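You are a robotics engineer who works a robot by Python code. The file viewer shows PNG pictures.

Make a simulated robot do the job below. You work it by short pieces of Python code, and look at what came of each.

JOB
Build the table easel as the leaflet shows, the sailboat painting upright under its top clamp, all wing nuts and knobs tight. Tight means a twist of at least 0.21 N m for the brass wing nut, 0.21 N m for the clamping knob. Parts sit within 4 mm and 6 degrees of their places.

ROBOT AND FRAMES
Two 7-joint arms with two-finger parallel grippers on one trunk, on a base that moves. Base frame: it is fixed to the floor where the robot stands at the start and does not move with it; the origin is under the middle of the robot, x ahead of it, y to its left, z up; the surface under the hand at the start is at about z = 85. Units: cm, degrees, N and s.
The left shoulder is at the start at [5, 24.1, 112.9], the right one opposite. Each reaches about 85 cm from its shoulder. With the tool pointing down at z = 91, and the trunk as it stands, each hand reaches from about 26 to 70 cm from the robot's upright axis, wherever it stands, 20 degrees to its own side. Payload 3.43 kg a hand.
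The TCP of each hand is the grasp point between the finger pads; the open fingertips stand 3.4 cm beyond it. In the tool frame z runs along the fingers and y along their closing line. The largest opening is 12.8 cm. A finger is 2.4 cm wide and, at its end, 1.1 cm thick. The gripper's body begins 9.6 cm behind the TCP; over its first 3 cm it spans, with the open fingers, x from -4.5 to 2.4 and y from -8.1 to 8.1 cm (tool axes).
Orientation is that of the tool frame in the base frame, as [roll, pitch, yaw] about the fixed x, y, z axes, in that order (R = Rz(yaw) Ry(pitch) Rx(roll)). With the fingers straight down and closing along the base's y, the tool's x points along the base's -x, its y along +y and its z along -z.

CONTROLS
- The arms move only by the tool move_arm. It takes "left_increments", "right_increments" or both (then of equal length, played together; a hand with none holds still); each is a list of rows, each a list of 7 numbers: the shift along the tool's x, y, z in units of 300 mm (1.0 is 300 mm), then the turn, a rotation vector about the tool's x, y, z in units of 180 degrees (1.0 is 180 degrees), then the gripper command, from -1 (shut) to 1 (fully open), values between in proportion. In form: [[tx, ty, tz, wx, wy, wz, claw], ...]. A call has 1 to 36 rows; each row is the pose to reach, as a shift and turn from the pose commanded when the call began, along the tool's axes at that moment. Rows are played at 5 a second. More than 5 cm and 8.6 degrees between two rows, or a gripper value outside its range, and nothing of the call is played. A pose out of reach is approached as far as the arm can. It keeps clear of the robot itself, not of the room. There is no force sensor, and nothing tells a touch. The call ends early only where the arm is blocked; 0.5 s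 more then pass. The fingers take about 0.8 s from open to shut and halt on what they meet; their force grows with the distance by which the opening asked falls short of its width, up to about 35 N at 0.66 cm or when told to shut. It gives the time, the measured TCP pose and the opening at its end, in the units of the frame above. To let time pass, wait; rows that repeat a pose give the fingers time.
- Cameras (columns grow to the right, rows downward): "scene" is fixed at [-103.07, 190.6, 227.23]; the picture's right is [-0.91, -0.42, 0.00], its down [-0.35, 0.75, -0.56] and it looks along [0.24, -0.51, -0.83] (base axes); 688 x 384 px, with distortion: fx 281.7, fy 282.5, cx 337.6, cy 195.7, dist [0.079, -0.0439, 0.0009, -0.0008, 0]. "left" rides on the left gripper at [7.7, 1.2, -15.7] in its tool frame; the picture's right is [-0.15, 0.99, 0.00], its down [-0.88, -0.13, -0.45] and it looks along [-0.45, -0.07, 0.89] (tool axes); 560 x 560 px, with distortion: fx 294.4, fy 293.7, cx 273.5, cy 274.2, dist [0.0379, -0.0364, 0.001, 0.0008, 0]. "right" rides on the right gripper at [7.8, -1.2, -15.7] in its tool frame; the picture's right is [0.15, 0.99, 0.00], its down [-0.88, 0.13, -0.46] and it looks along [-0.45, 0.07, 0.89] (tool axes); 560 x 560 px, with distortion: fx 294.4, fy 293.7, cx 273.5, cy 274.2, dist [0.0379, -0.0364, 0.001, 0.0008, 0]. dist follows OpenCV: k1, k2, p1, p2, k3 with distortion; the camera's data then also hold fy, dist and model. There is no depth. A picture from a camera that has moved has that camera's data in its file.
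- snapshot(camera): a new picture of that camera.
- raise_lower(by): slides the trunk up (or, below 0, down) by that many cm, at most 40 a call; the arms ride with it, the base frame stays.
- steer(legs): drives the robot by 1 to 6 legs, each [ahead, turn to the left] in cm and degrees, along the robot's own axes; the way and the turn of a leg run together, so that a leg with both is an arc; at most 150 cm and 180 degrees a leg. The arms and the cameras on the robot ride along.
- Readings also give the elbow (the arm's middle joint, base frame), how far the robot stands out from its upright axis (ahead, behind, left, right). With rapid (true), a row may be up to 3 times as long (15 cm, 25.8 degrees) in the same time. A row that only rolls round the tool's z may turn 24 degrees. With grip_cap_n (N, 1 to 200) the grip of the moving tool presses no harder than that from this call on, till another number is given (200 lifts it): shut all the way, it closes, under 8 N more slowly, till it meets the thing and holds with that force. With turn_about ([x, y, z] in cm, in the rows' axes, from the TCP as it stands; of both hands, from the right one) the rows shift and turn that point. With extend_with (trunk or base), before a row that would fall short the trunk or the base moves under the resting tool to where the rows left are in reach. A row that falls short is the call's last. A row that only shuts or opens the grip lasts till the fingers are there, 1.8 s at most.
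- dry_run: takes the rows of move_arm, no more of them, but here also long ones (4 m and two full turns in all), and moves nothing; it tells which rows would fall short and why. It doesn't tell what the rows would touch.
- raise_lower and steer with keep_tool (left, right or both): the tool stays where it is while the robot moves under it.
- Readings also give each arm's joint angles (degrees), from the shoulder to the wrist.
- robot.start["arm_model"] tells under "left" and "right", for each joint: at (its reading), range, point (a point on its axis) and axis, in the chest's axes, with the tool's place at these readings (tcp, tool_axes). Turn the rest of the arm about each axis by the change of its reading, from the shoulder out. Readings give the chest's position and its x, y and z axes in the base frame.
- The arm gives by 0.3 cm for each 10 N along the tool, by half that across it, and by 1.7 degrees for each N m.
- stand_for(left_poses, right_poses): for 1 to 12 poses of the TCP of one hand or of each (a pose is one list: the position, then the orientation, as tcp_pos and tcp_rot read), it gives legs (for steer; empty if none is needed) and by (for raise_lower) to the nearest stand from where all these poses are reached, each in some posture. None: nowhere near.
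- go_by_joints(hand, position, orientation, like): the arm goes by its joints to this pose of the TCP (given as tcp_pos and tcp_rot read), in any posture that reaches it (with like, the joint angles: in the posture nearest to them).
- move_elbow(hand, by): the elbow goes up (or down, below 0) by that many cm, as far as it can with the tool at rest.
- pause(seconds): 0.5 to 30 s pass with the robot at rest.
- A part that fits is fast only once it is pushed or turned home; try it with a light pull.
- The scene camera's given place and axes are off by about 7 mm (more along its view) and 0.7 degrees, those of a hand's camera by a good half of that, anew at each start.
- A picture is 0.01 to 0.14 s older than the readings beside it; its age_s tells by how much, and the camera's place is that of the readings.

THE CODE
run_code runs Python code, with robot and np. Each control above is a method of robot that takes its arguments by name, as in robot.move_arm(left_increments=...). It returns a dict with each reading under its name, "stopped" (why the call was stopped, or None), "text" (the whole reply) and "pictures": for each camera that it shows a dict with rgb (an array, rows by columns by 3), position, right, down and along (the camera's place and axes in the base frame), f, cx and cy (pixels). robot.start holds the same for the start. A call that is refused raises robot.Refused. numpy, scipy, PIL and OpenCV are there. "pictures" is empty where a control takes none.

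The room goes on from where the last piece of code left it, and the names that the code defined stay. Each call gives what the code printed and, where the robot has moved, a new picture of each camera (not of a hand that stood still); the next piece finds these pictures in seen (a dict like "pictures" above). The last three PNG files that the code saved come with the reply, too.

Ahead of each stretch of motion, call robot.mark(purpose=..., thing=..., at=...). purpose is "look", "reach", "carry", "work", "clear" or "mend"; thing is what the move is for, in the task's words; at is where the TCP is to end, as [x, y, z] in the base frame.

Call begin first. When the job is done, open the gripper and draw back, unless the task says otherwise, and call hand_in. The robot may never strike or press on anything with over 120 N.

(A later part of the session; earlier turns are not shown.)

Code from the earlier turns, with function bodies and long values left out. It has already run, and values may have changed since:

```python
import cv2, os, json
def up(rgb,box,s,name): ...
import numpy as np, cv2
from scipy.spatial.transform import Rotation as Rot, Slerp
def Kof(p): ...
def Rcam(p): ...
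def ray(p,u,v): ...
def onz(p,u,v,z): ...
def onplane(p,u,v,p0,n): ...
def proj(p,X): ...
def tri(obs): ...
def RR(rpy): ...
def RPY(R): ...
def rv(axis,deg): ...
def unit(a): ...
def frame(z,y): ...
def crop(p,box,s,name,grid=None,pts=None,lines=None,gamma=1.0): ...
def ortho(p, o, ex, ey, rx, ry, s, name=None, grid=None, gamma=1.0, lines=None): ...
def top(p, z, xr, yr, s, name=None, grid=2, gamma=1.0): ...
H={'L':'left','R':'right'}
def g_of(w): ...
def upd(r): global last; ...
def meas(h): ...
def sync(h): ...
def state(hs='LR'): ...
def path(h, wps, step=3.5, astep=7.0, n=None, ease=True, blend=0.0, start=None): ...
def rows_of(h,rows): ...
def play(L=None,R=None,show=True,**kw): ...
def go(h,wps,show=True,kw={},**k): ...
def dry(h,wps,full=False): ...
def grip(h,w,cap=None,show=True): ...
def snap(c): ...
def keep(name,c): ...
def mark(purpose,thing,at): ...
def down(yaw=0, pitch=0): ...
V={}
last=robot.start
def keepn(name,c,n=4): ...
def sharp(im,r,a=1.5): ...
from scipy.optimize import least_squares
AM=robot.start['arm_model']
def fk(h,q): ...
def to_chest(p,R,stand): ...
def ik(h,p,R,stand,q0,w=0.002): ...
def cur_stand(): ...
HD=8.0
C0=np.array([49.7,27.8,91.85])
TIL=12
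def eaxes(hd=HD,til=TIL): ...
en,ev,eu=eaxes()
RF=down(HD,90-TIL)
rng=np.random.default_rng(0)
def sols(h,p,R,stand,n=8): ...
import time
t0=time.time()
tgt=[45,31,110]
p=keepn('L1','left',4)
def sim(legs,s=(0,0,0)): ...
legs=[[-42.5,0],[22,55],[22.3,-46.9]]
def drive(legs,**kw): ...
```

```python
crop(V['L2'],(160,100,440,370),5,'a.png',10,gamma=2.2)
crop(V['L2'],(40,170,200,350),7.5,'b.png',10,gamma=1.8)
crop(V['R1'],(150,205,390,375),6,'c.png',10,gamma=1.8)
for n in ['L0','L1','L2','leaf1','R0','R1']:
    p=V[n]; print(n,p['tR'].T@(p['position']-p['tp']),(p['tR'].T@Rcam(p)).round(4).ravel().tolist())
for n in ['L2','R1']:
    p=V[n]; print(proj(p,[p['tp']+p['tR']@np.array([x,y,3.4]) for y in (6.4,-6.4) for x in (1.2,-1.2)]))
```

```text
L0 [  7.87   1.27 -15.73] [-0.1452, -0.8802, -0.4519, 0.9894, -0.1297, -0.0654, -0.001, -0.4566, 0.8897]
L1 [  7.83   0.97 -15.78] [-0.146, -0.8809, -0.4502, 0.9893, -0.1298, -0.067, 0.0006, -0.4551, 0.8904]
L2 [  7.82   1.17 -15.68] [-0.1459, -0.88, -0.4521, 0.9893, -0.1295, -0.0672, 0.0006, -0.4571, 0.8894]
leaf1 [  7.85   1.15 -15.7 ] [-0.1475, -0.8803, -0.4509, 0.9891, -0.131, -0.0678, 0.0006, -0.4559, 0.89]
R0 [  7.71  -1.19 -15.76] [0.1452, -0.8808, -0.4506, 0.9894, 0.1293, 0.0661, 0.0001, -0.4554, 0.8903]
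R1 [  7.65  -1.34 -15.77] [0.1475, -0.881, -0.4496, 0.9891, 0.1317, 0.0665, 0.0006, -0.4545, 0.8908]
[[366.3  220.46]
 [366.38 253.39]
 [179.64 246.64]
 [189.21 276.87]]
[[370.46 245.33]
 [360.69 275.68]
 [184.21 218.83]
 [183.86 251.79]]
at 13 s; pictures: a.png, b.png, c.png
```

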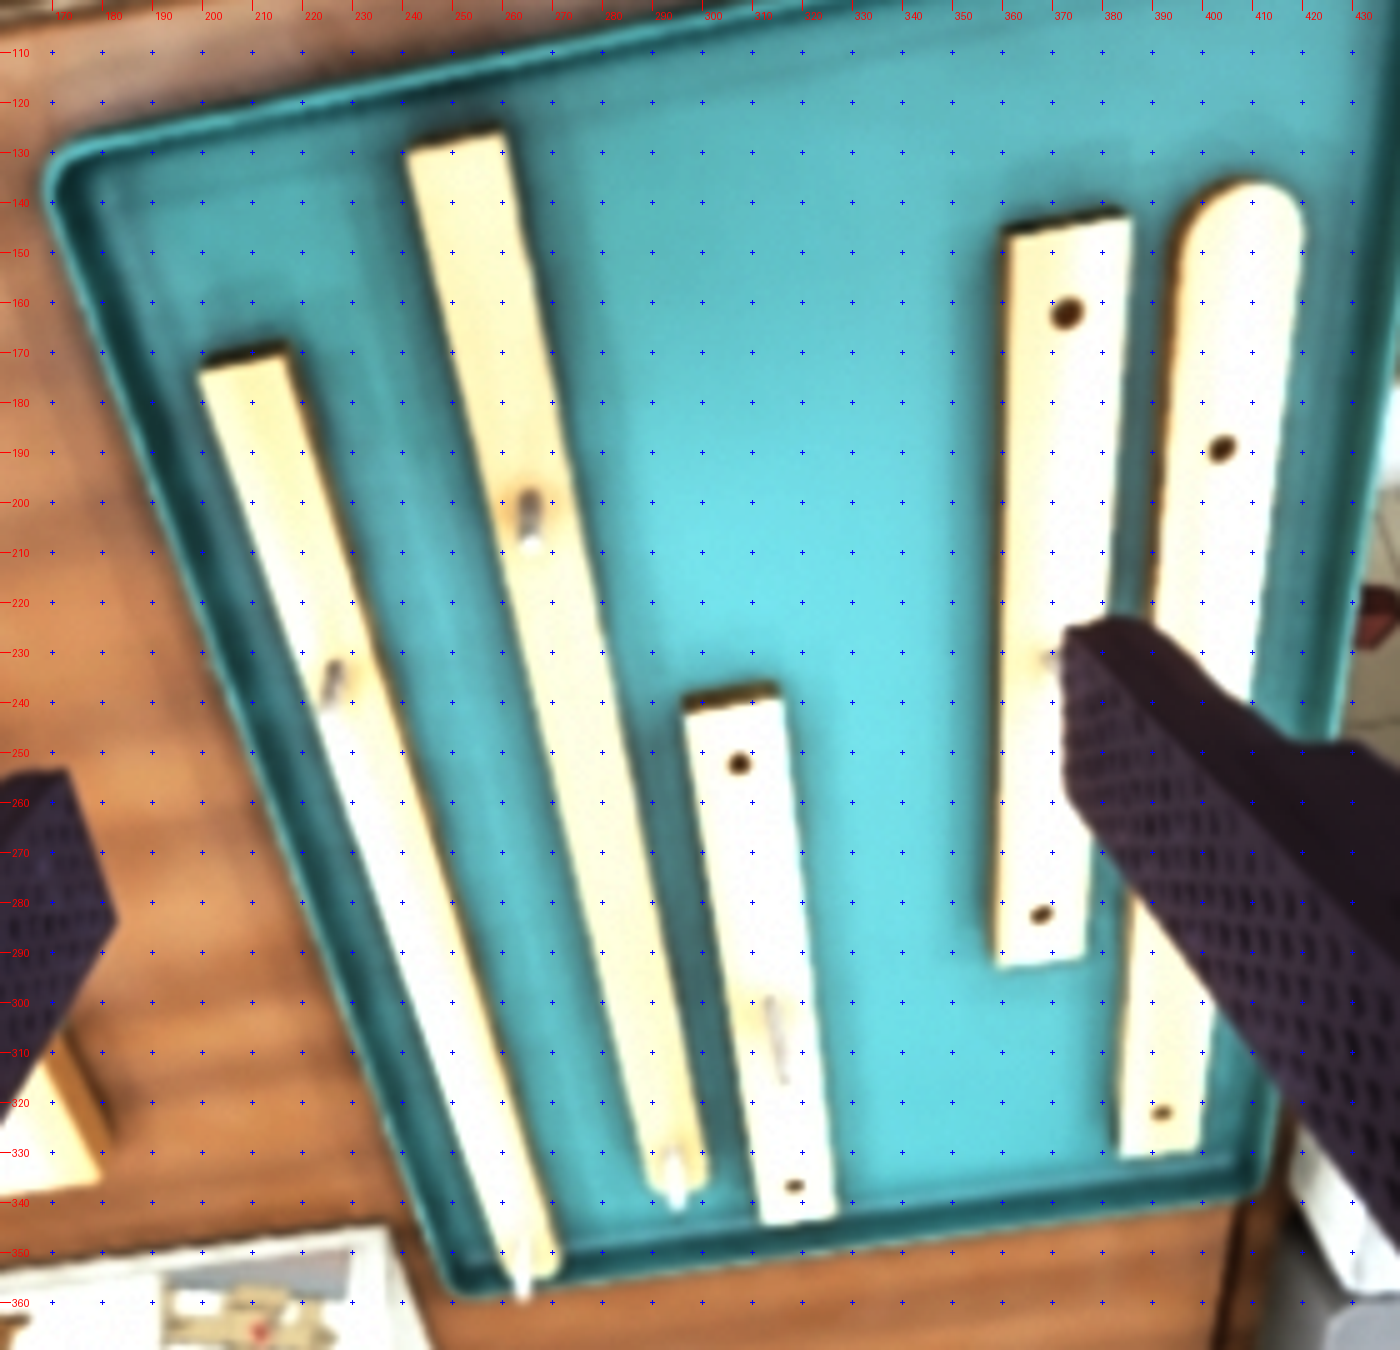

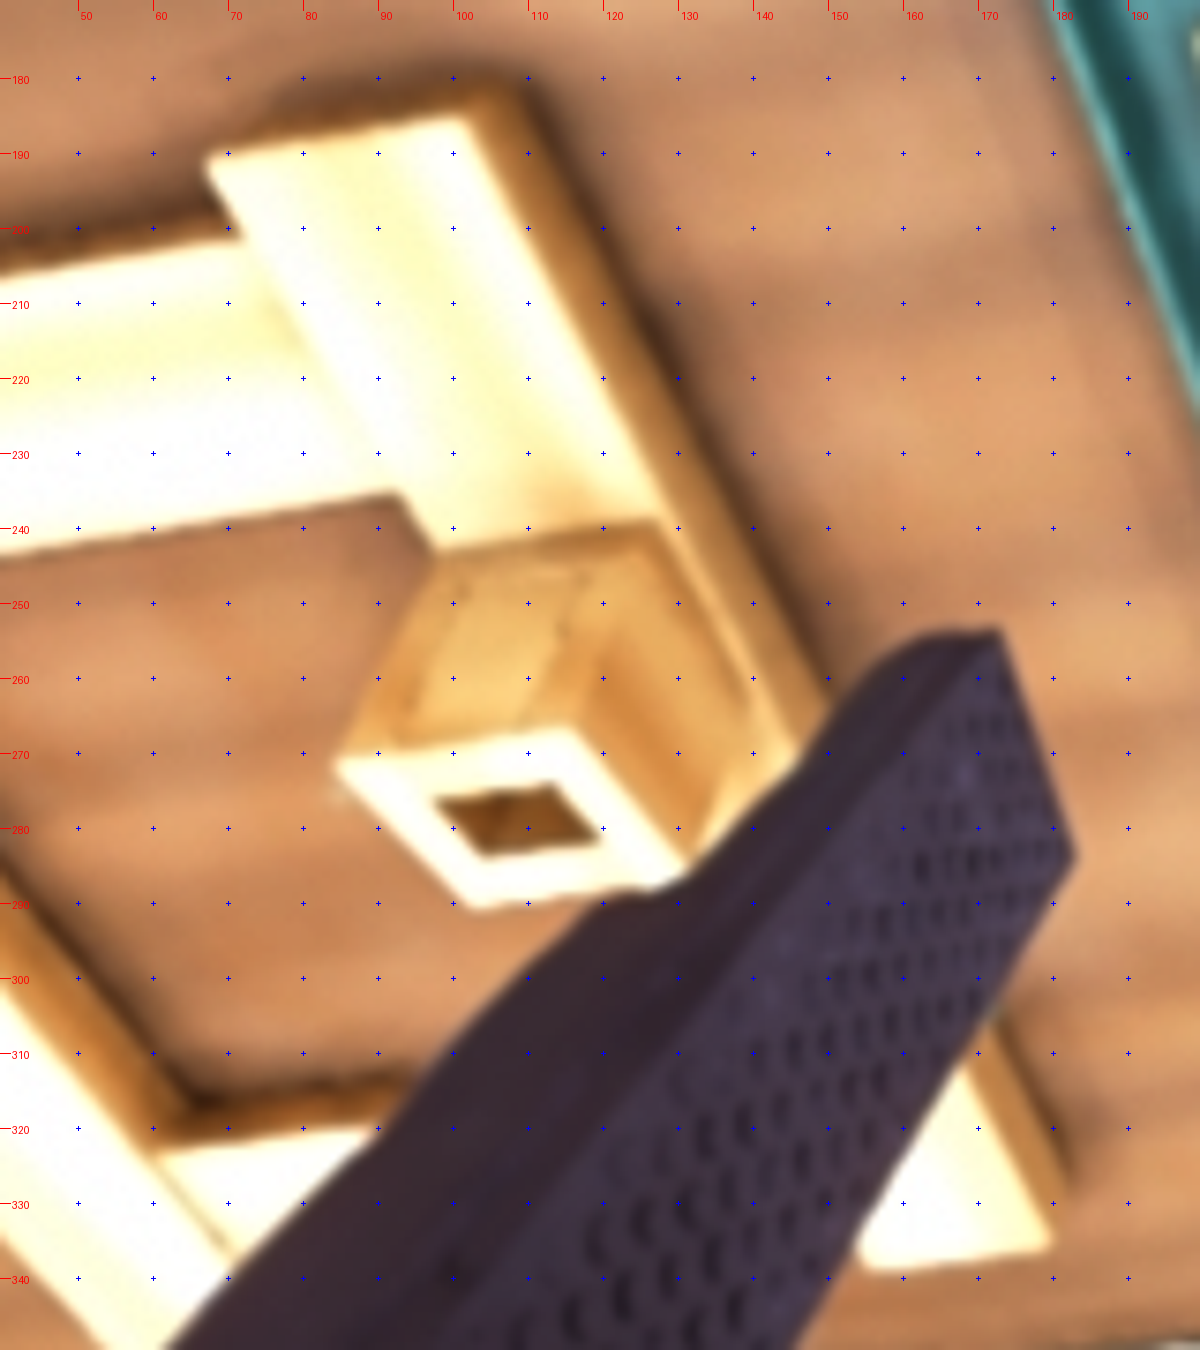

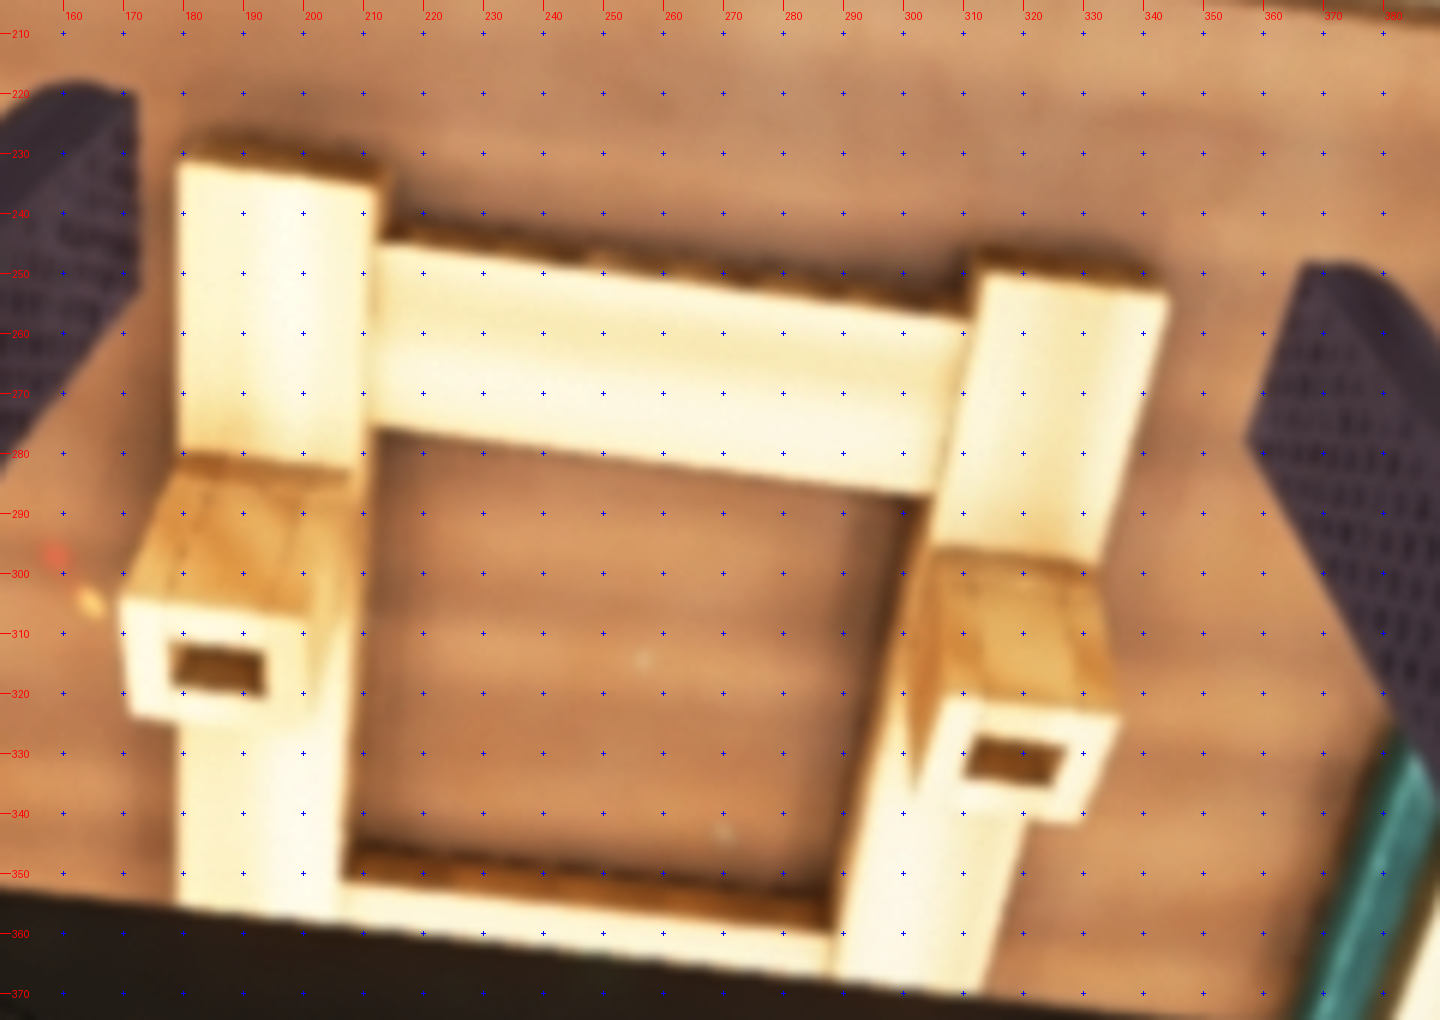

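```python
V['L1']['cp'],V['L1']['cR']=np.array([45,31,110.]),down(0,10)
V['leaf1']['cp'],V['leaf1']['cR']=np.array([69,28.5,111.5]),down(11,50)
for n in ['L1','leaf1']:
    p=V[n]; print(n,p['cR'].T@(p['position']-p['cp']),(p['cR'].T@Rcam(p)).round(4).ravel().tolist())
print(os.listdir('pics')[:20]); print(robot.snapshot(camera='left')['text'])
crop(V['L0'],(370,100,560,370),5,'a.png',10,gamma=2.0)
crop(V['L1'],(410,0,560,290),4.8,'b.png',10,gamma=2.0)
crop(V['L1'],(0,50,350,290),4,'c.png',10,gamma=1.6)
```

```text
L1 [  7.91   1.09 -15.82] [-0.1494, -0.8781, -0.4546, 0.9888, -0.1325, -0.0691, 0.0004, -0.4598, 0.888]
leaf1 [  7.74   1.19 -15.77] [-0.1486, -0.8818, -0.4477, 0.9889, -0.1314, -0.0695, 0.0024, -0.453, 0.8915]
['001_scene.png', '014_left.png', '007_left.json', '032_left.json', '001_right.png', '022_scene.json', '043_left.json', '047_right.json', '023_scene.png', '048_left.png', '034_right.png', '000_scene.png', '034_left.json', '007_right.json', '044_right.png', '000_left.json', '016_left.json', '003_right.png', '001_right.json', '000_left.png']
taken
at 13 s; pictures: a.png, b.png, c.png
```

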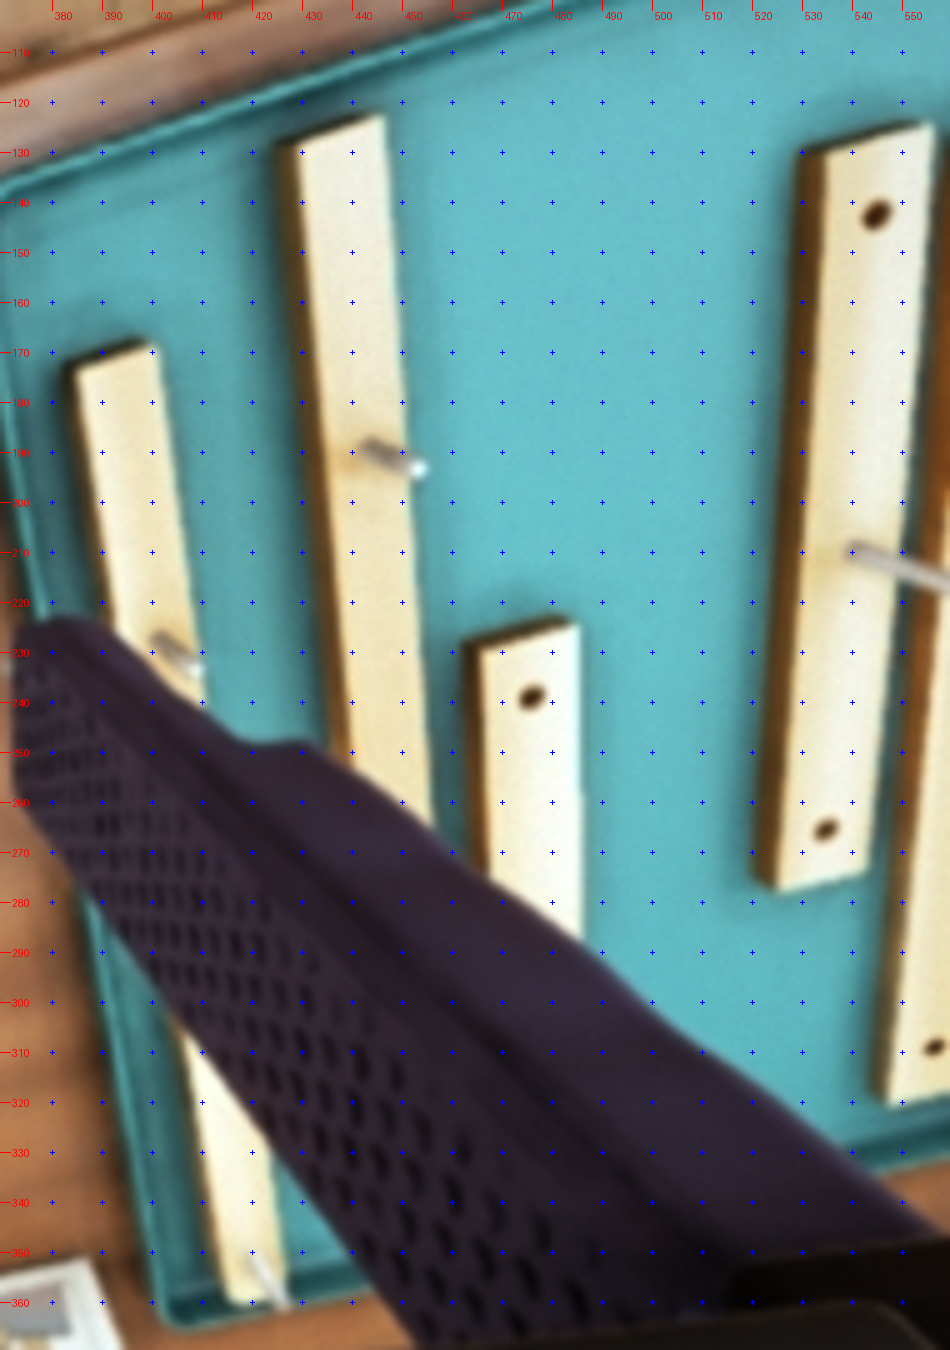

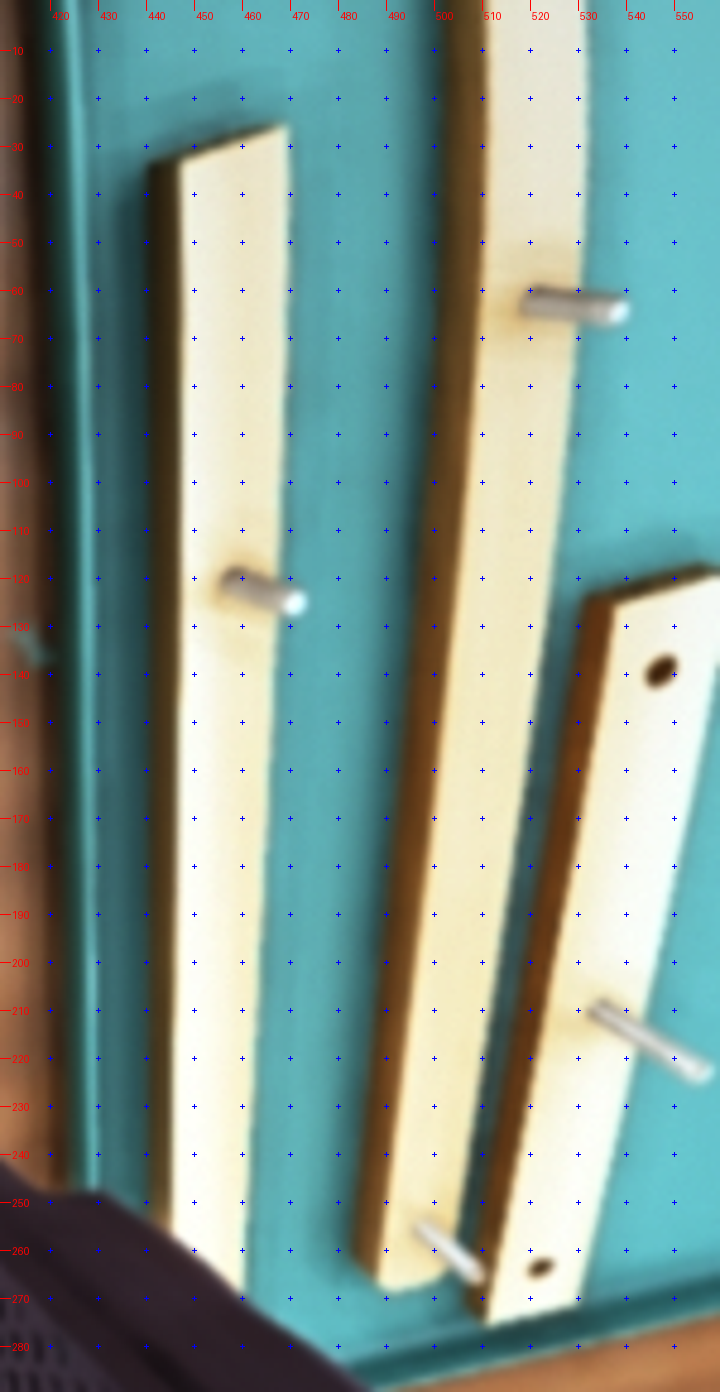

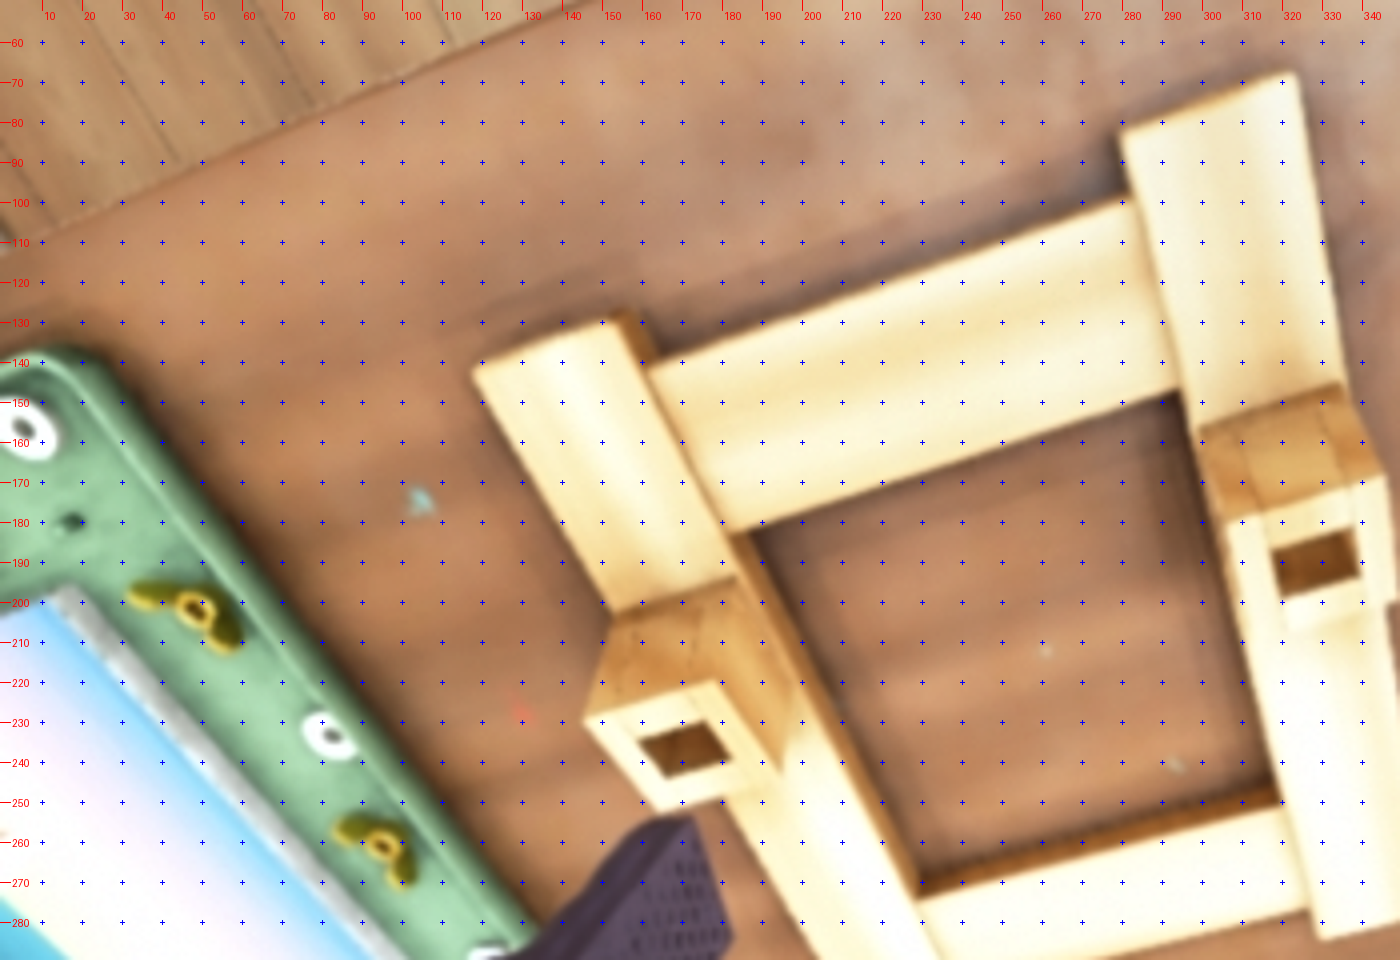

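```python
lib4=r'''
from scipy.sparse import lil_matrix
def ortn(M):
    U,S_,Vt=np.linalg.svd(M); return U@Vt
MN={'L':(np.array([7.8,1.17,-15.72]),ortn(np.array([[-0.146,-0.8805,-0.451],[0.9893,-0.13,-0.0667],[0,-0.456,0.89]]))),
    'R':(np.array([7.75,-1.2,-15.74]),ortn(np.array([[0.146,-0.8805,-0.451],[0.9893,0.13,0.0667],[0,-0.456,0.89]])))}
def hand_of(p): return 'L' if (p['tR'].T@(p['position']-p['tp']))[1]>0 else 'R'
def rvec(w): return Rot.from_rotvec(np.radians(w)).as_matrix()
def tool_of(p):
    h=hand_of(p); R2=Rcam(p)@MN[h][1].T
    R=ortn(p['tR']+R2); p2=p['position']-R@MN[h][0]
    return 0.65*p['tp']+0.35*p2,R
def pj(c):
    x=c[...,0]/c[...,2];y=c[...,1]/c[...,2];r2=x*x+y*y;k1,k2,p1,p2=0.0379,-0.0364,0.001,0.0008
    fr=1+k1*r2+k2*r2*r2
    return np.stack([(x*fr+2*p1*x*y+p2*(r2+2*x*x))*294.4+273.5,(y*fr+p1*(r2+2*y*y)+2*p2*x*y)*293.7+274.2],-1)
def mount(h,m=None):
    m=MC[h] if m is None else m
    return MN[h][0]+m[:3], rvec(m[3:])@MN[h][1]
def cam(n):
    # corrected picture data of a kept view
    p=V[n]; h=hand_of(p); tp,tR=tool_of(p); d=VC.get(n,np.zeros(6)); tp=tp+d[:3]; tR=rvec(d[3:])@tR
    mp,mR=mount(h); q=dict(p); Rc=tR@mR
    q.update(position=tp+tR@mp,right=Rc[:,0],down=Rc[:,1],along=Rc[:,2],tp=tp,tR=tR); return q
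def tcam(n):
    # the same picture, in the tool frame
    p=V[n]; mp,mR=mount(hand_of(p)); q=dict(p); q.update(position=mp,right=mR[:,0],down=mR[:,1],along=mR[:,2]); return q
def blob(n,u,v,r,dark=True,ch=None,frac=0.5):
    rgb=V[n]['rgb'].astype(float); g=rgb.mean(2) if ch is None else rgb@np.array(ch,float)
    if dark: g=-g
    s=6
    for it in range(3):
        a=np.arange(-r*s,r*s+1)/s; U,W=np.meshgrid(u+a,v+a)
        G=cv2.remap(g.astype(np.float32),U.astype(np.float32),W.astype(np.float32),cv2.INTER_CUBIC)
        rr=np.hypot(U-u,W-v); bg=np.median(G[(rr>r*.85)&(rr<=r)]); pk=G[rr<r*.5].max()
        w=np.clip((G-bg)/(pk-bg)-frac+.15,0,.3)*(rr<=r)
        nl,lab=cv2.connectedComponents((w>0).astype(np.uint8)); k=lab.ravel()[np.argmax(np.where(rr<r*.5,G,-1e9))]; w=w*(lab==k)
        u=(w*U).sum()/w.sum(); v=(w*W).sum()/w.sum()
    return (round(float(u),2),round(float(v),2))
def BA(verbose=True,only=None):
    obs=[(k,n,uv) for k,d in OB.items() for n,uv in d.items() if len(d)>1]
    names=sorted({o[0] for o in obs}); views=sorted({o[1] for o in obs})
    T={n:tool_of(V[n]) for n in views}; HH={n:hand_of(V[n]) for n in views}
    cs={n:cam(n) for n in views}
    X0=np.array([tri([(cs[n],*uv[:2]) for n,uv in OB[k].items()])[0] for k in names])
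    pi=np.array([names.index(o[0]) for o in obs]); vi=np.array([views.index(o[1]) for o in obs])
    uv=np.array([o[2][:2] for o in obs]); sg=np.array([o[2][2] if len(o[2])>2 else 0.5 for o in obs])
    nv=len(views); TP=np.array([T[n][0] for n in views]); TR=np.array([T[n][1] for n in views]); hi=np.array([0 if HH[n]=='L' else 1 for n in views])
    def f(x):
        m=x[:12].reshape(2,6); fg=x[12:15]; d=x[15:15+6*nv].reshape(nv,6); X=x[15+6*nv:].reshape(-1,3)
        ms=[mount('L',m[0]),mount('R',m[1])]; mp=np.array([a[0] for a in ms])[hi]; mR=np.array([a[1] for a in ms])[hi]
        tR=Rot.from_rotvec(np.radians(d[:,3:])).as_matrix()@TR; cp=TP+d[:,:3]+np.einsum('nij,nj->ni',tR,mp); cR=tR@mR
        c=np.einsum('ni,nij->nj',X[pi]-cp[vi],cR[vi]); r=((pj(c)-uv)/sg[:,None]).ravel()
        fr=[]
        for h,w,sx,sy,u,v in FO:
            a,B=ms['LR'.index(h)]; P_=np.array([sx*fg[0],sy*(w/2+fg[1]),fg[2]]); fr.append((pj((P_-a)@B)-[u,v])/0.5)
        ex=[np.atleast_1d(c_(dict(zip(names,X)))) for c_ in CON]
        return np.concatenate([r,np.ravel(fr),(m/np.array([.25]*3+[.3]*3)).ravel(),(d/np.array([.05]*3+[.1]*3)).ravel(),(fg-[1.2,0,3.4])/[.15,.4,.25]]+ex)
    x0=np.r_[MC['L'],MC['R'],FG,np.concatenate([VC.get(n,np.zeros(6)) for n in views]),X0.ravel()]
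    s=least_squares(f,x0,loss='soft_l1',f_scale=2.0,max_nfev=25)
    x=s.x; MC['L']=x[:6];MC['R']=x[6:12];FG[:]=x[12:15]
    for i,n in enumerate(views): VC[n]=x[15+6*i:21+6*i]
    PT.update(dict(zip(names,x[15+6*nv:].reshape(-1,3))))
    sd=np.sqrt(np.diag(np.linalg.inv(s.jac.T@s.jac)))
    r=s.fun[:2*len(obs)].reshape(-1,2)*sg[:,None]
    if verbose:
        print('rms px',np.sqrt((r**2).mean()).round(2),'finger',FG,'res',s.fun[2*len(obs):2*len(obs)+2*len(FO)]*.5)
        print('L',MC['L'],sd[:6]);print('R',MC['R'],sd[6:12])
        for n in (views[-4:] if only else views): print(' ',n,VC[n])
        for o,e in zip(obs,r):
            if np.hypot(*e)>1.2: print('  big',o[0],o[1],e)
        for i,k in enumerate(names):
            if only is None or any(k.startswith(a) for a in only): print(k,PT[k],sd[15+6*nv+3*i:18+6*nv+3*i])
def add(n,d):
    for k,uv in d.items(): OB.setdefault(k,{})[n]=tuple(uv)
def pred(n,ks=None):
    c=cam(n); out={}
    for k in (ks or PT):
        if (PT[k]-c['position'])@c['along']>3:
            uv=proj(c,PT[k])[0]
            if 3<uv[0]<557 and 3<uv[1]<390: out[k]=uv
    return out
'''
open('lib4.py','w').write(lib4); exec(lib4)
MC={'L':np.zeros(6),'R':np.zeros(6)};VC={};OB={};PT={};FG=np.array([1.2,0.3,3.4]);CON=[]
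FO=[('L',12.8,1,1,372.3,224.7),('L',12.8,-1,1,372.3,258),('L',12.8,1,-1,172.8,253.2),('L',12.8,-1,-1,183.1,283.7),
    ('R',12.8,1,1,366.5,247.8),('R',12.8,-1,1,357,277.7),('R',12.8,1,-1,172.2,219.5),('R',12.8,-1,-1,173,253)]
B=lambda n,u,v,r,s=0.25,**k:(*blob(n,u,v,r,**k),s)
add('L0',{'railLo':(299.5,195),'railLi':(268.5,204.3),'railRi':(177,232),'railRo':(149.3,239.3),'sockL':B('L0',305,277.5,12),'sockR':B('L0',183.5,310,11),
 'sLfo':(316.5,263.3),'sLfi':(287,271),'bLi':(313,348),'bLo':(338,342.5),'bRo':(217.5,370.3),'bRi':(239.7,365.5),'sRfi':(190.5,297.7),'sRbo':(177.3,321.7),
 'spot1':B('L0',256,288,4,.5,dark=False,ch=[0,.3,1]),'spot2':B('L0',283,311,4,.5,dark=False,ch=[0,.3,1]),
 'c1n':B('L0',476,239,6),'c2n':B('L0',545,142.5,6),'c2f':B('L0',535,265.5,5),'u1r':(384.7,173.7),'u1l':(401,168.5),'u2r':(429,128),'u2l':(446.5,122.5),'u1s':(408.7,233.3),'u2s':(453.3,193.3)})
add('L1',{'railLo':(323.3,67),'railLi':(279,82.3),'railRi':(153.5,129),'railRo':(117,141.8),'sockL':B('L1',328.5,190.3,15),'sockR':B('L1',170.7,236.8,14),
 'sLfo':(345.8,167.8),'sLfi':(306,180),'bLi':(329.3,284.7),'bLo':(358.3,277.7),'bRo':(217.3,312),'bRi':(243,305.7),'sRfi':(178,219.5),'sRbo':(164.5,252.8),'sRfo':(145,229.5),
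 'spot1':B('L1',261,212,5,.5,dark=False,ch=[0,.3,1]),'spot2':B('L1',293.3,240.7,5,.5,dark=False,ch=[0,.3,1]),
 'c1n':B('L1',547.3,139.3,6),'c1f':B('L1',522,263.5,5),'u1r':(447,33),'u1l':(469.7,25.3),'u1s':(471,125),'u2s':(538.5,64.3)})
add('L2',{'railLo':(101.5,185),'railLi':(66.7,190.5),'sockL':B('L2',108.5,279,13),'sLfo':(115.5,266.5),'sLfi':(83.5,271),'bLi':(155,339.5),'bLo':(180.3,336),
 'c1n':B('L2',307.5,252.3,6),'c1f':B('L2',318.5,336.7,4),'c2n':B('L2',373,162,7),'c2f':B('L2',368,282.5,5),'u1r':(199,174),'u1l':(217,170.3),'u2r':(240.7,130),'u2l':(260.3,126)})
add('R0',{'railLo':(552,231.3),'railLi':(520,231.3),'railRi':(415.3,230.6),'railRo':(381.8,230.6),'sockL':B('R0',534,315,12),'sLfo':(557,304),'sLfi':(526.7,304.3)})
add('R1',{'railLo':(344.5,253.5),'railLi':(313.3,249.7),'railRi':(212.3,235.5),'railRo':(179,231.2),'sockL':B('R1',318.7,331.3,11),'sockR':B('R1',186,316,11),'sLfo':(336.3,324),'sLfi':(306.8,320.3),'sRfo':(169.2,303.7),'sRbo':(171.3,323.7),
 'spot1':B('R1',256.7,314.5,4,.5,dark=False,ch=[0,.3,1]),'spot2':B('R1',270,343.3,4,.5,dark=False,ch=[0,.3,1])})
CON=[lambda X:[(X[k][2]-X['railLo'][2])/0.03 for k in ('railLi','railRi','railRo','bLi','bLo','bRo','bRi')],
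     lambda X:[(X['sockL'][2]-X['sockR'][2])/0.02,(X['spot1'][2]-X['spot2'][2])/0.02],
     lambda X:[(X[k][2]-X['c1n'][2])/0.02 for k in ('c1f','c2n','c2f')]+[(X[k][2]-X['u1r'][2])/0.03 for k in ('u1l','u2r','u2l')]]
BA()
```

```text
rms px 0.54 finger [1.19 0.2  2.89] res [ 0.46  0.14  0.14  0.36  0.28 -0.48  0.13 -0.3   0.05 -0.17 -0.06  0.09  0.28  0.31 -0.27 -0.28]
L [ 0.12 -0.07  0.38 -0.21 -0.22 -0.06] [0.12 0.07 0.2  0.16 0.17 0.1 ]
R [ 0.04  0.38 -0.32  0.13 -0.   -0.14] [0.12 0.06 0.21 0.14 0.18 0.11]
  L0 [-0.06 -0.13  0.03 -0.17  0.03 -0.04]
  L1 [ 0.09 -0.03  0.01 -0.07 -0.05  0.09]
  L2 [ 0.01 -0.05 -0.03  0.15 -0.03  0.05]
  R0 [ 0.01 -0.07  0.   -0.07 -0.04  0.03]
  R1 [-0.02  0.08  0.01  0.04  0.04  0.  ]
  big railLi L1 [0.45 1.14]
  big bLi L1 [-1.26 -0.28]
  big bLi L2 [ 1.19 -0.41]
  big bRo L0 [-0.17  2.89]
  big bRo L1 [-0.21  2.83]
  big sRbo R1 [-0.98 -0.77]
  big spot1 R1 [-1.36 -1.54]
bLi [65.82 37.48 87.44] [0.25 0.11 0.24]
bLo [65.15 42.14 87.43] [0.25 0.11 0.24]
bRi [68.22 23.02 87.41] [0.26 0.11 0.24]
bRo [70.46 17.85 86.41] [2.05 0.81 2.04]
c1f [66.37 67.13 87.59] [0.24 0.14 0.25]
c1n [47.63 63.78 87.59] [0.18 0.11 0.24]
c2f [53.57 73.85 87.59] [0.2  0.15 0.25]
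c2n [34.83 70.83 87.59] [0.16 0.12 0.25]
railLi [37.73 33.31 87.43] [0.16 0.07 0.24]
railLo [37.05 37.87 87.42] [0.16 0.07 0.24]
railRi [39.89 18.91 87.43] [0.16 0.07 0.24]
railRo [40.54 14.34 87.42] [0.16 0.08 0.24]
sLfi [46.19 34.75 92.93] [0.16 0.06 0.23]
sLfo [45.55 38.94 92.96] [0.16 0.07 0.23]
sRbo [53.8  15.89 90.98] [0.3  0.19 0.44]
sRfi [47.18 21.07 95.66] [0.65 0.53 1.35]
sRfo [49.49 15.45 92.2 ] [0.23 0.14 0.35]
sockL [47.86 37.15 92.52] [0.16 0.06 0.23]
sockR [50.74 18.2  92.51] [0.16 0.08 0.23]
spot1 [53.84 28.65 83.08] [0.33 0.1  0.55]
spot2 [59.38 32.81 83.16] [0.4  0.11 0.55]
u1l [35.49 51.99 87.65] [0.16 0.09 0.23]
u1r [35.88 49.83 87.65] [0.16 0.08 0.23]
u1s [43.92 52.3  90.68] [0.2  0.21 0.42]
u2l [30.69 57.43 87.66] [0.16 0.09 0.23]
u2r [31.05 55.26 87.66] [0.16 0.09 0.23]
u2s [39.11 57.67 90.73] [0.17 0.22 0.37]
at 13 s; pictures: none, as the robot has not moved
```

```python
lib4=lib4.replace("loss='soft_l1',f_scale=2.0,max_nfev=25","method='lm',max_nfev=20000")
open('lib4.py','w').write(lib4); exec(lib4)
print(OB['spot1'],OB['spot2'],OB['sockL'],OB['sockR'])
OB['spot1']['R1']=(256.7,314.5,.6);OB['spot2']['R1']=(270,343.3,.6)
CON.append(lambda X:[(X[k][2]-X['sLfo'][2])/0.03 for k in ('sLfi','sRfi','sRfo')])
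BA()
```

```text
{'L0': (256.13, 288.21, 0.5), 'L1': (261.14, 212.29, 0.5), 'R1': (256.86, 314.57, 0.5)} {'L0': (282.07, 309.92, 0.5), 'L1': (292.89, 240.12, 0.5), 'R1': (269.8, 342.14, 0.5)} {'L0': (304.93, 277.65, 0.25), 'L1': (328.43, 190.25, 0.25), 'L2': (108.55, 278.94, 0.25), 'R0': (533.95, 314.86, 0.25), 'R1': (318.41, 331.42, 0.25)} {'L0': (183.66, 309.72, 0.25), 'L1': (170.94, 236.83, 0.25), 'R1': (186.23, 316.04, 0.25)}
rms px 0.18 finger [1.19 0.23 3.18] res [ 0.15  0.02  0.08  0.38  0.08 -0.36 -0.02 -0.26 -0.01 -0.03 -0.15  0.12  0.29  0.29 -0.38 -0.3 ]
L [0.03 0.18 0.56 0.35 0.14 0.22] [0.1  0.06 0.15 0.13 0.15 0.09]
R [ 0.04  0.25 -0.12 -0.17  0.09 -0.3 ] [0.1  0.06 0.16 0.13 0.17 0.1 ]
  L0 [-0.03 -0.06  0.01 -0.06 -0.01 -0.07]
  L1 [ 0.03  0.01 -0.04 -0.07 -0.01  0.05]
  L2 [0.02 0.01 0.02 0.02 0.01 0.04]
  R0 [-0.02 -0.   -0.01 -0.03  0.03  0.01]
  R1 [-0.01  0.04  0.02  0.05 -0.01  0.04]
bLi [65.11 37.25 87.72] [0.2  0.09 0.18]
bLo [64.44 41.82 87.72] [0.2  0.09 0.18]
bRi [67.31 22.97 87.72] [0.21 0.1  0.18]
bRo [67.95 18.44 87.72] [0.21 0.11 0.18]
c1f [66.41 66.81 86.99] [0.2  0.12 0.19]
c1n [47.69 63.67 86.99] [0.15 0.09 0.19]
c2f [53.66 73.65 86.99] [0.17 0.13 0.19]
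c2n [34.9  70.81 86.99] [0.13 0.1  0.19]
railLi [37.47 33.25 87.71] [0.12 0.06 0.18]
railLo [36.82 37.77 87.72] [0.12 0.06 0.18]
railRi [39.59 18.98 87.71] [0.12 0.06 0.18]
railRo [40.22 14.44 87.71] [0.12 0.06 0.18]
sLfi [45.88 34.68 93.09] [0.13 0.05 0.18]
sLfo [45.27 38.84 93.09] [0.13 0.06 0.18]
sRbo [52.65 16.43 92.19] [0.21 0.12 0.29]
sRfi [48.13 20.05 93.09] [0.14 0.08 0.18]
sRfo [48.7  15.89 93.09] [0.14 0.08 0.18]
sockL [47.53 37.05 92.7 ] [0.13 0.05 0.18]
sockR [50.31 18.3  92.71] [0.13 0.06 0.18]
spot1 [52.14 28.72 85.66] [0.22 0.08 0.36]
spot2 [57.32 32.58 85.66] [0.26 0.08 0.36]
u1l [35.44 51.89 87.33] [0.13 0.07 0.18]
u1r [35.81 49.73 87.34] [0.13 0.07 0.18]
u1s [43.96 52.31 90.1 ] [0.17 0.2  0.39]
u2l [30.64 57.34 87.33] [0.13 0.08 0.18]
u2r [30.99 55.16 87.34] [0.13 0.08 0.18]
u2s [39.17 57.76 90.09] [0.14 0.21 0.34]
at 13 s; pictures: none, as the robot has not moved
```

```python
crop(V['leaf1'],(20,0,560,240),2.8,'a.png',20,gamma=1.8)
crop(V['L1'],(170,280,450,400),5,'b.png',10,gamma=1.8)
crop(V['L2'],(100,335,270,410),8,'c.png',10,gamma=1.8)
```

```text
at 13 s; pictures: a.png, b.png, c.png
```

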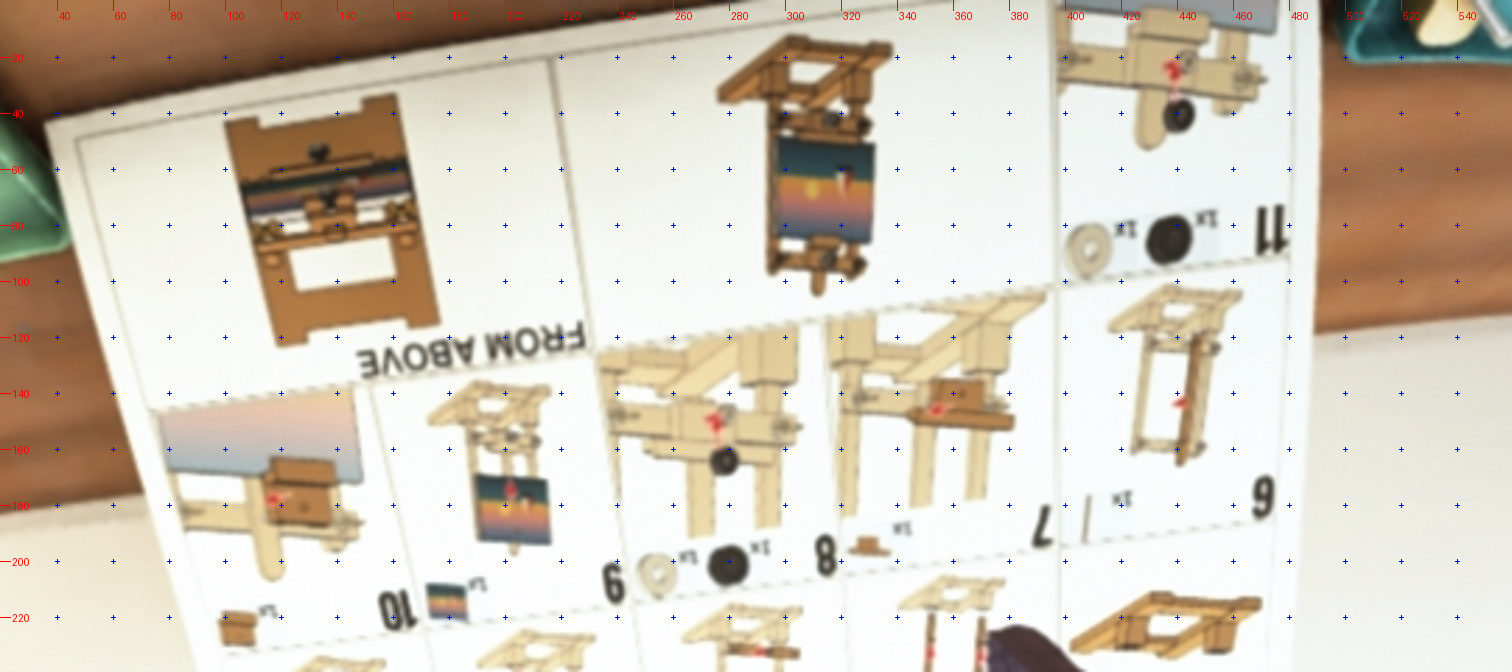

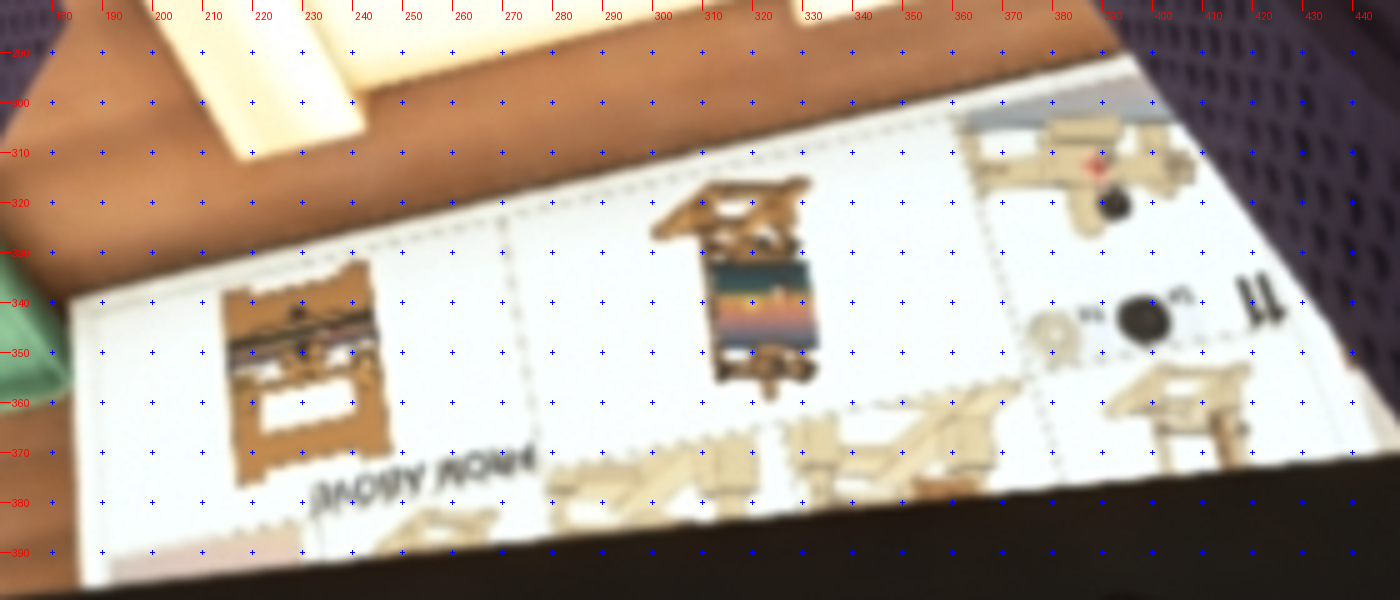

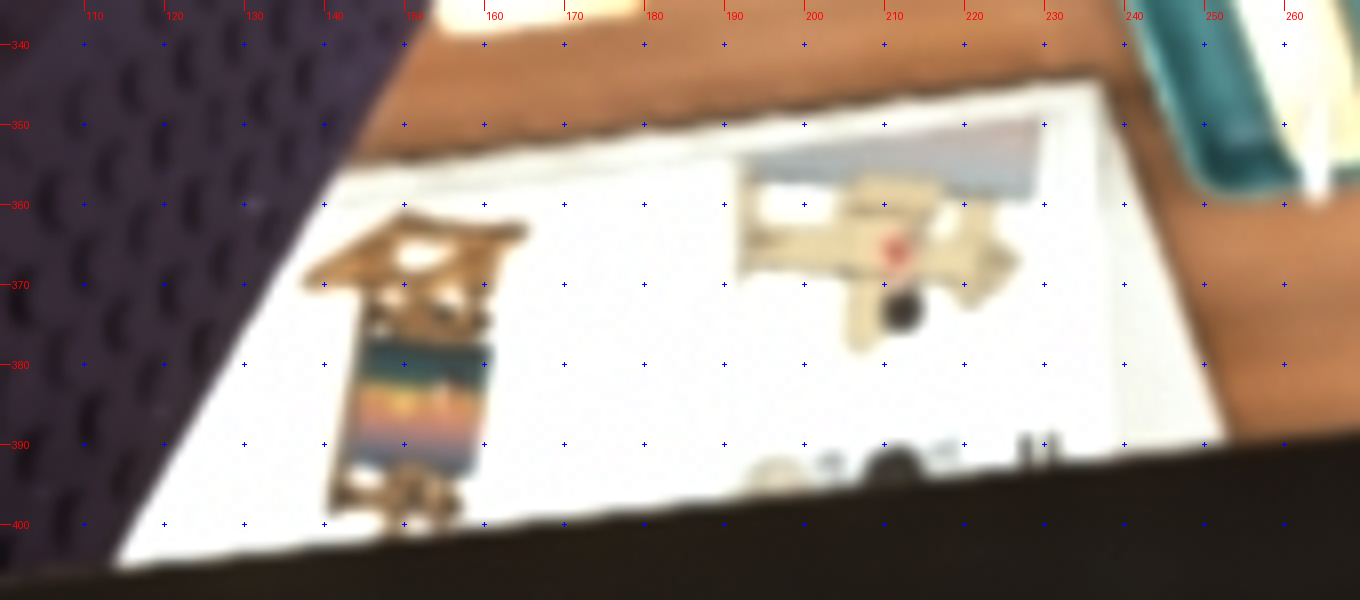

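```python
add('leaf1',{'lk':B('leaf1',440.5,40.7,9),'lK':B('leaf1',437,85,12),'lcR':(35.5,43.5),'lab':B('leaf1',133.3,53.7,5,.4),'lsun':B('leaf1',309.5,67.3,4,.6,dark=False,ch=[.3,.7,0]),'la1':(117.8,123.5),'la2':(177,115.3),'la3':(161.3,32.7),'la4':(99.3,42.7)})
add('L1',{'lk':B('L1',392.3,320.3,6),'lK':B('L1',398.3,343.5,8),'lcR':(183.3,339.5),'lab':B('L1',229,342,3,.4),'la1':(216.7,377),'la2':(248.3,370),'la3':(243.3,331.3),'la4':(213.5,338),'lcL':(396,290.3),'lsun':(319.5,340.3,.6)})
add('L2',{'lk':B('L2',212.2,373.2,5),'lcL':(237,344.5),'lsun':(149.8,384.7,.6)})
BA()
```

```text
rms px 0.21 finger [1.18 0.15 3.2 ] res [ 0.15 -0.06  0.12  0.32  0.03 -0.31 -0.07 -0.19 -0.05 -0.05 -0.16  0.09  0.35  0.33 -0.32 -0.28]
L [-0.1   0.17  0.79  0.33  0.25  0.25] [0.07 0.05 0.11 0.12 0.13 0.08]
R [-0.06  0.27  0.11 -0.14  0.15 -0.28] [0.08 0.06 0.12 0.12 0.17 0.1 ]
  L0 [-0.01 -0.05  0.01 -0.06 -0.02 -0.06]
  L1 [ 0.01  0.   -0.07 -0.06  0.01  0.06]
  L2 [0.02 0.01 0.02 0.01 0.06 0.02]
  R0 [-0.02 -0.   -0.01 -0.03  0.03  0.01]
  R1 [-0.01  0.03  0.02  0.04 -0.    0.02]
  leaf1 [ 0.02  0.01  0.03  0.02 -0.03  0.  ]
  big lcL L1 [0.45 1.12]
  big lcL L2 [-0.41 -1.33]
bLi [65.13 37.23 87.47] [0.18 0.08 0.15]
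bLo [64.47 41.8  87.47] [0.18 0.08 0.15]
bRi [67.32 22.97 87.47] [0.2  0.09 0.15]
bRo [67.96 18.45 87.47] [0.2  0.09 0.15]
c1f [66.44 66.76 86.74] [0.17 0.11 0.15]
c1n [47.77 63.66 86.75] [0.12 0.08 0.15]
c2f [53.73 73.62 86.75] [0.14 0.11 0.15]
c2n [34.99 70.82 86.75] [0.11 0.09 0.15]
lK [74.16 46.77 93.11] [0.18 0.1  0.17]
la1 [77.75 16.43 93.17] [0.83 0.32 0.68]
la2 [77.6  21.98 92.56] [0.68 0.15 0.57]
la3 [73.88 21.58 87.01] [0.44 0.12 0.5 ]
la4 [74.63 15.89 87.07] [0.51 0.23 0.57]
lab [74.93 18.86 88.29] [0.46 0.15 0.48]
lcL [74.   50.51 81.43] [0.3  0.12 0.27]
lcR [75.19  9.77 86.  ] [0.53 0.33 0.59]
lk [72.32 46.79 89.89] [0.15 0.08 0.14]
lsun [74.43 34.8  90.53] [0.21 0.08 0.19]
railLi [37.54 33.25 87.46] [0.12 0.06 0.15]
railLo [36.89 37.77 87.47] [0.12 0.06 0.14]
railRi [39.65 18.97 87.46] [0.12 0.06 0.15]
railRo [40.29 14.44 87.46] [0.12 0.06 0.15]
sLfi [45.96 34.67 92.83] [0.11 0.05 0.14]
sLfo [45.35 38.83 92.84] [0.11 0.05 0.14]
sRbo [52.72 16.42 91.92] [0.2  0.12 0.27]
sRfi [48.2  20.04 92.84] [0.13 0.07 0.14]
sRfo [48.76 15.88 92.83] [0.13 0.07 0.14]
sockL [47.6  37.04 92.44] [0.11 0.05 0.14]
sockR [50.38 18.3  92.45] [0.12 0.06 0.14]
spot1 [52.2  28.71 85.39] [0.21 0.07 0.34]
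spot2 [57.39 32.57 85.39] [0.25 0.07 0.34]
u1l [35.51 51.89 87.1 ] [0.12 0.07 0.15]
u1r [35.88 49.73 87.1 ] [0.12 0.07 0.15]
u1s [44.03 52.29 89.86] [0.16 0.2  0.38]
u2l [30.72 57.34 87.1 ] [0.12 0.08 0.15]
u2r [31.07 55.16 87.11] [0.12 0.08 0.15]
u2s [39.24 57.74 89.87] [0.13 0.2  0.32]
at 13 s; pictures: none, as the robot has not moved
```

```python
OB.pop('lcL');PT.pop('lcL');BA(only=['sock','u','c','rail'])
top(cam('L2'),87.1,(26,78),(42,86),26,'a.png',2,gamma=2)
top(cam('L1'),87.1,(30,70),(42,70),30,'b.png',2,gamma=2)
```

```text
rms px 0.16 finger [1.18 0.15 3.2 ] res [ 0.15 -0.06  0.13  0.32  0.02 -0.3  -0.07 -0.19 -0.06 -0.06 -0.16  0.09  0.34  0.34 -0.32 -0.28]
L [-0.1   0.17  0.79  0.34  0.25  0.25] [0.07 0.05 0.11 0.12 0.13 0.08]
R [-0.06  0.27  0.11 -0.15  0.16 -0.28] [0.08 0.06 0.12 0.12 0.17 0.1 ]
  L2 [0.01 0.01 0.02 0.01 0.03 0.02]
  R0 [-0.02 -0.   -0.01 -0.03  0.03  0.01]
  R1 [-0.01  0.03  0.02  0.05 -0.    0.02]
  leaf1 [ 0.02  0.01  0.03  0.01 -0.03 -0.  ]
c1f [66.44 66.75 86.75] [0.17 0.11 0.15]
c1n [47.77 63.65 86.75] [0.12 0.08 0.15]
c2f [53.74 73.62 86.75] [0.14 0.11 0.15]
c2n [35.   70.81 86.75] [0.11 0.09 0.15]
railLi [37.53 33.25 87.48] [0.12 0.06 0.15]
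railLo [36.89 37.76 87.48] [0.12 0.06 0.14]
railRi [39.64 18.98 87.48] [0.12 0.06 0.15]
railRo [40.28 14.44 87.48] [0.12 0.06 0.15]
sockL [47.6  37.04 92.46] [0.11 0.05 0.14]
sockR [50.37 18.3  92.46] [0.12 0.06 0.14]
u1l [35.51 51.89 87.11] [0.12 0.07 0.15]
u1r [35.88 49.72 87.12] [0.12 0.07 0.15]
u1s [44.03 52.29 89.87] [0.16 0.2  0.38]
u2l [30.72 57.33 87.11] [0.12 0.08 0.15]
u2r [31.07 55.16 87.12] [0.12 0.08 0.15]
u2s [39.24 57.73 89.88] [0.13 0.2  0.32]
at 13 s; pictures: a.png, b.png
```

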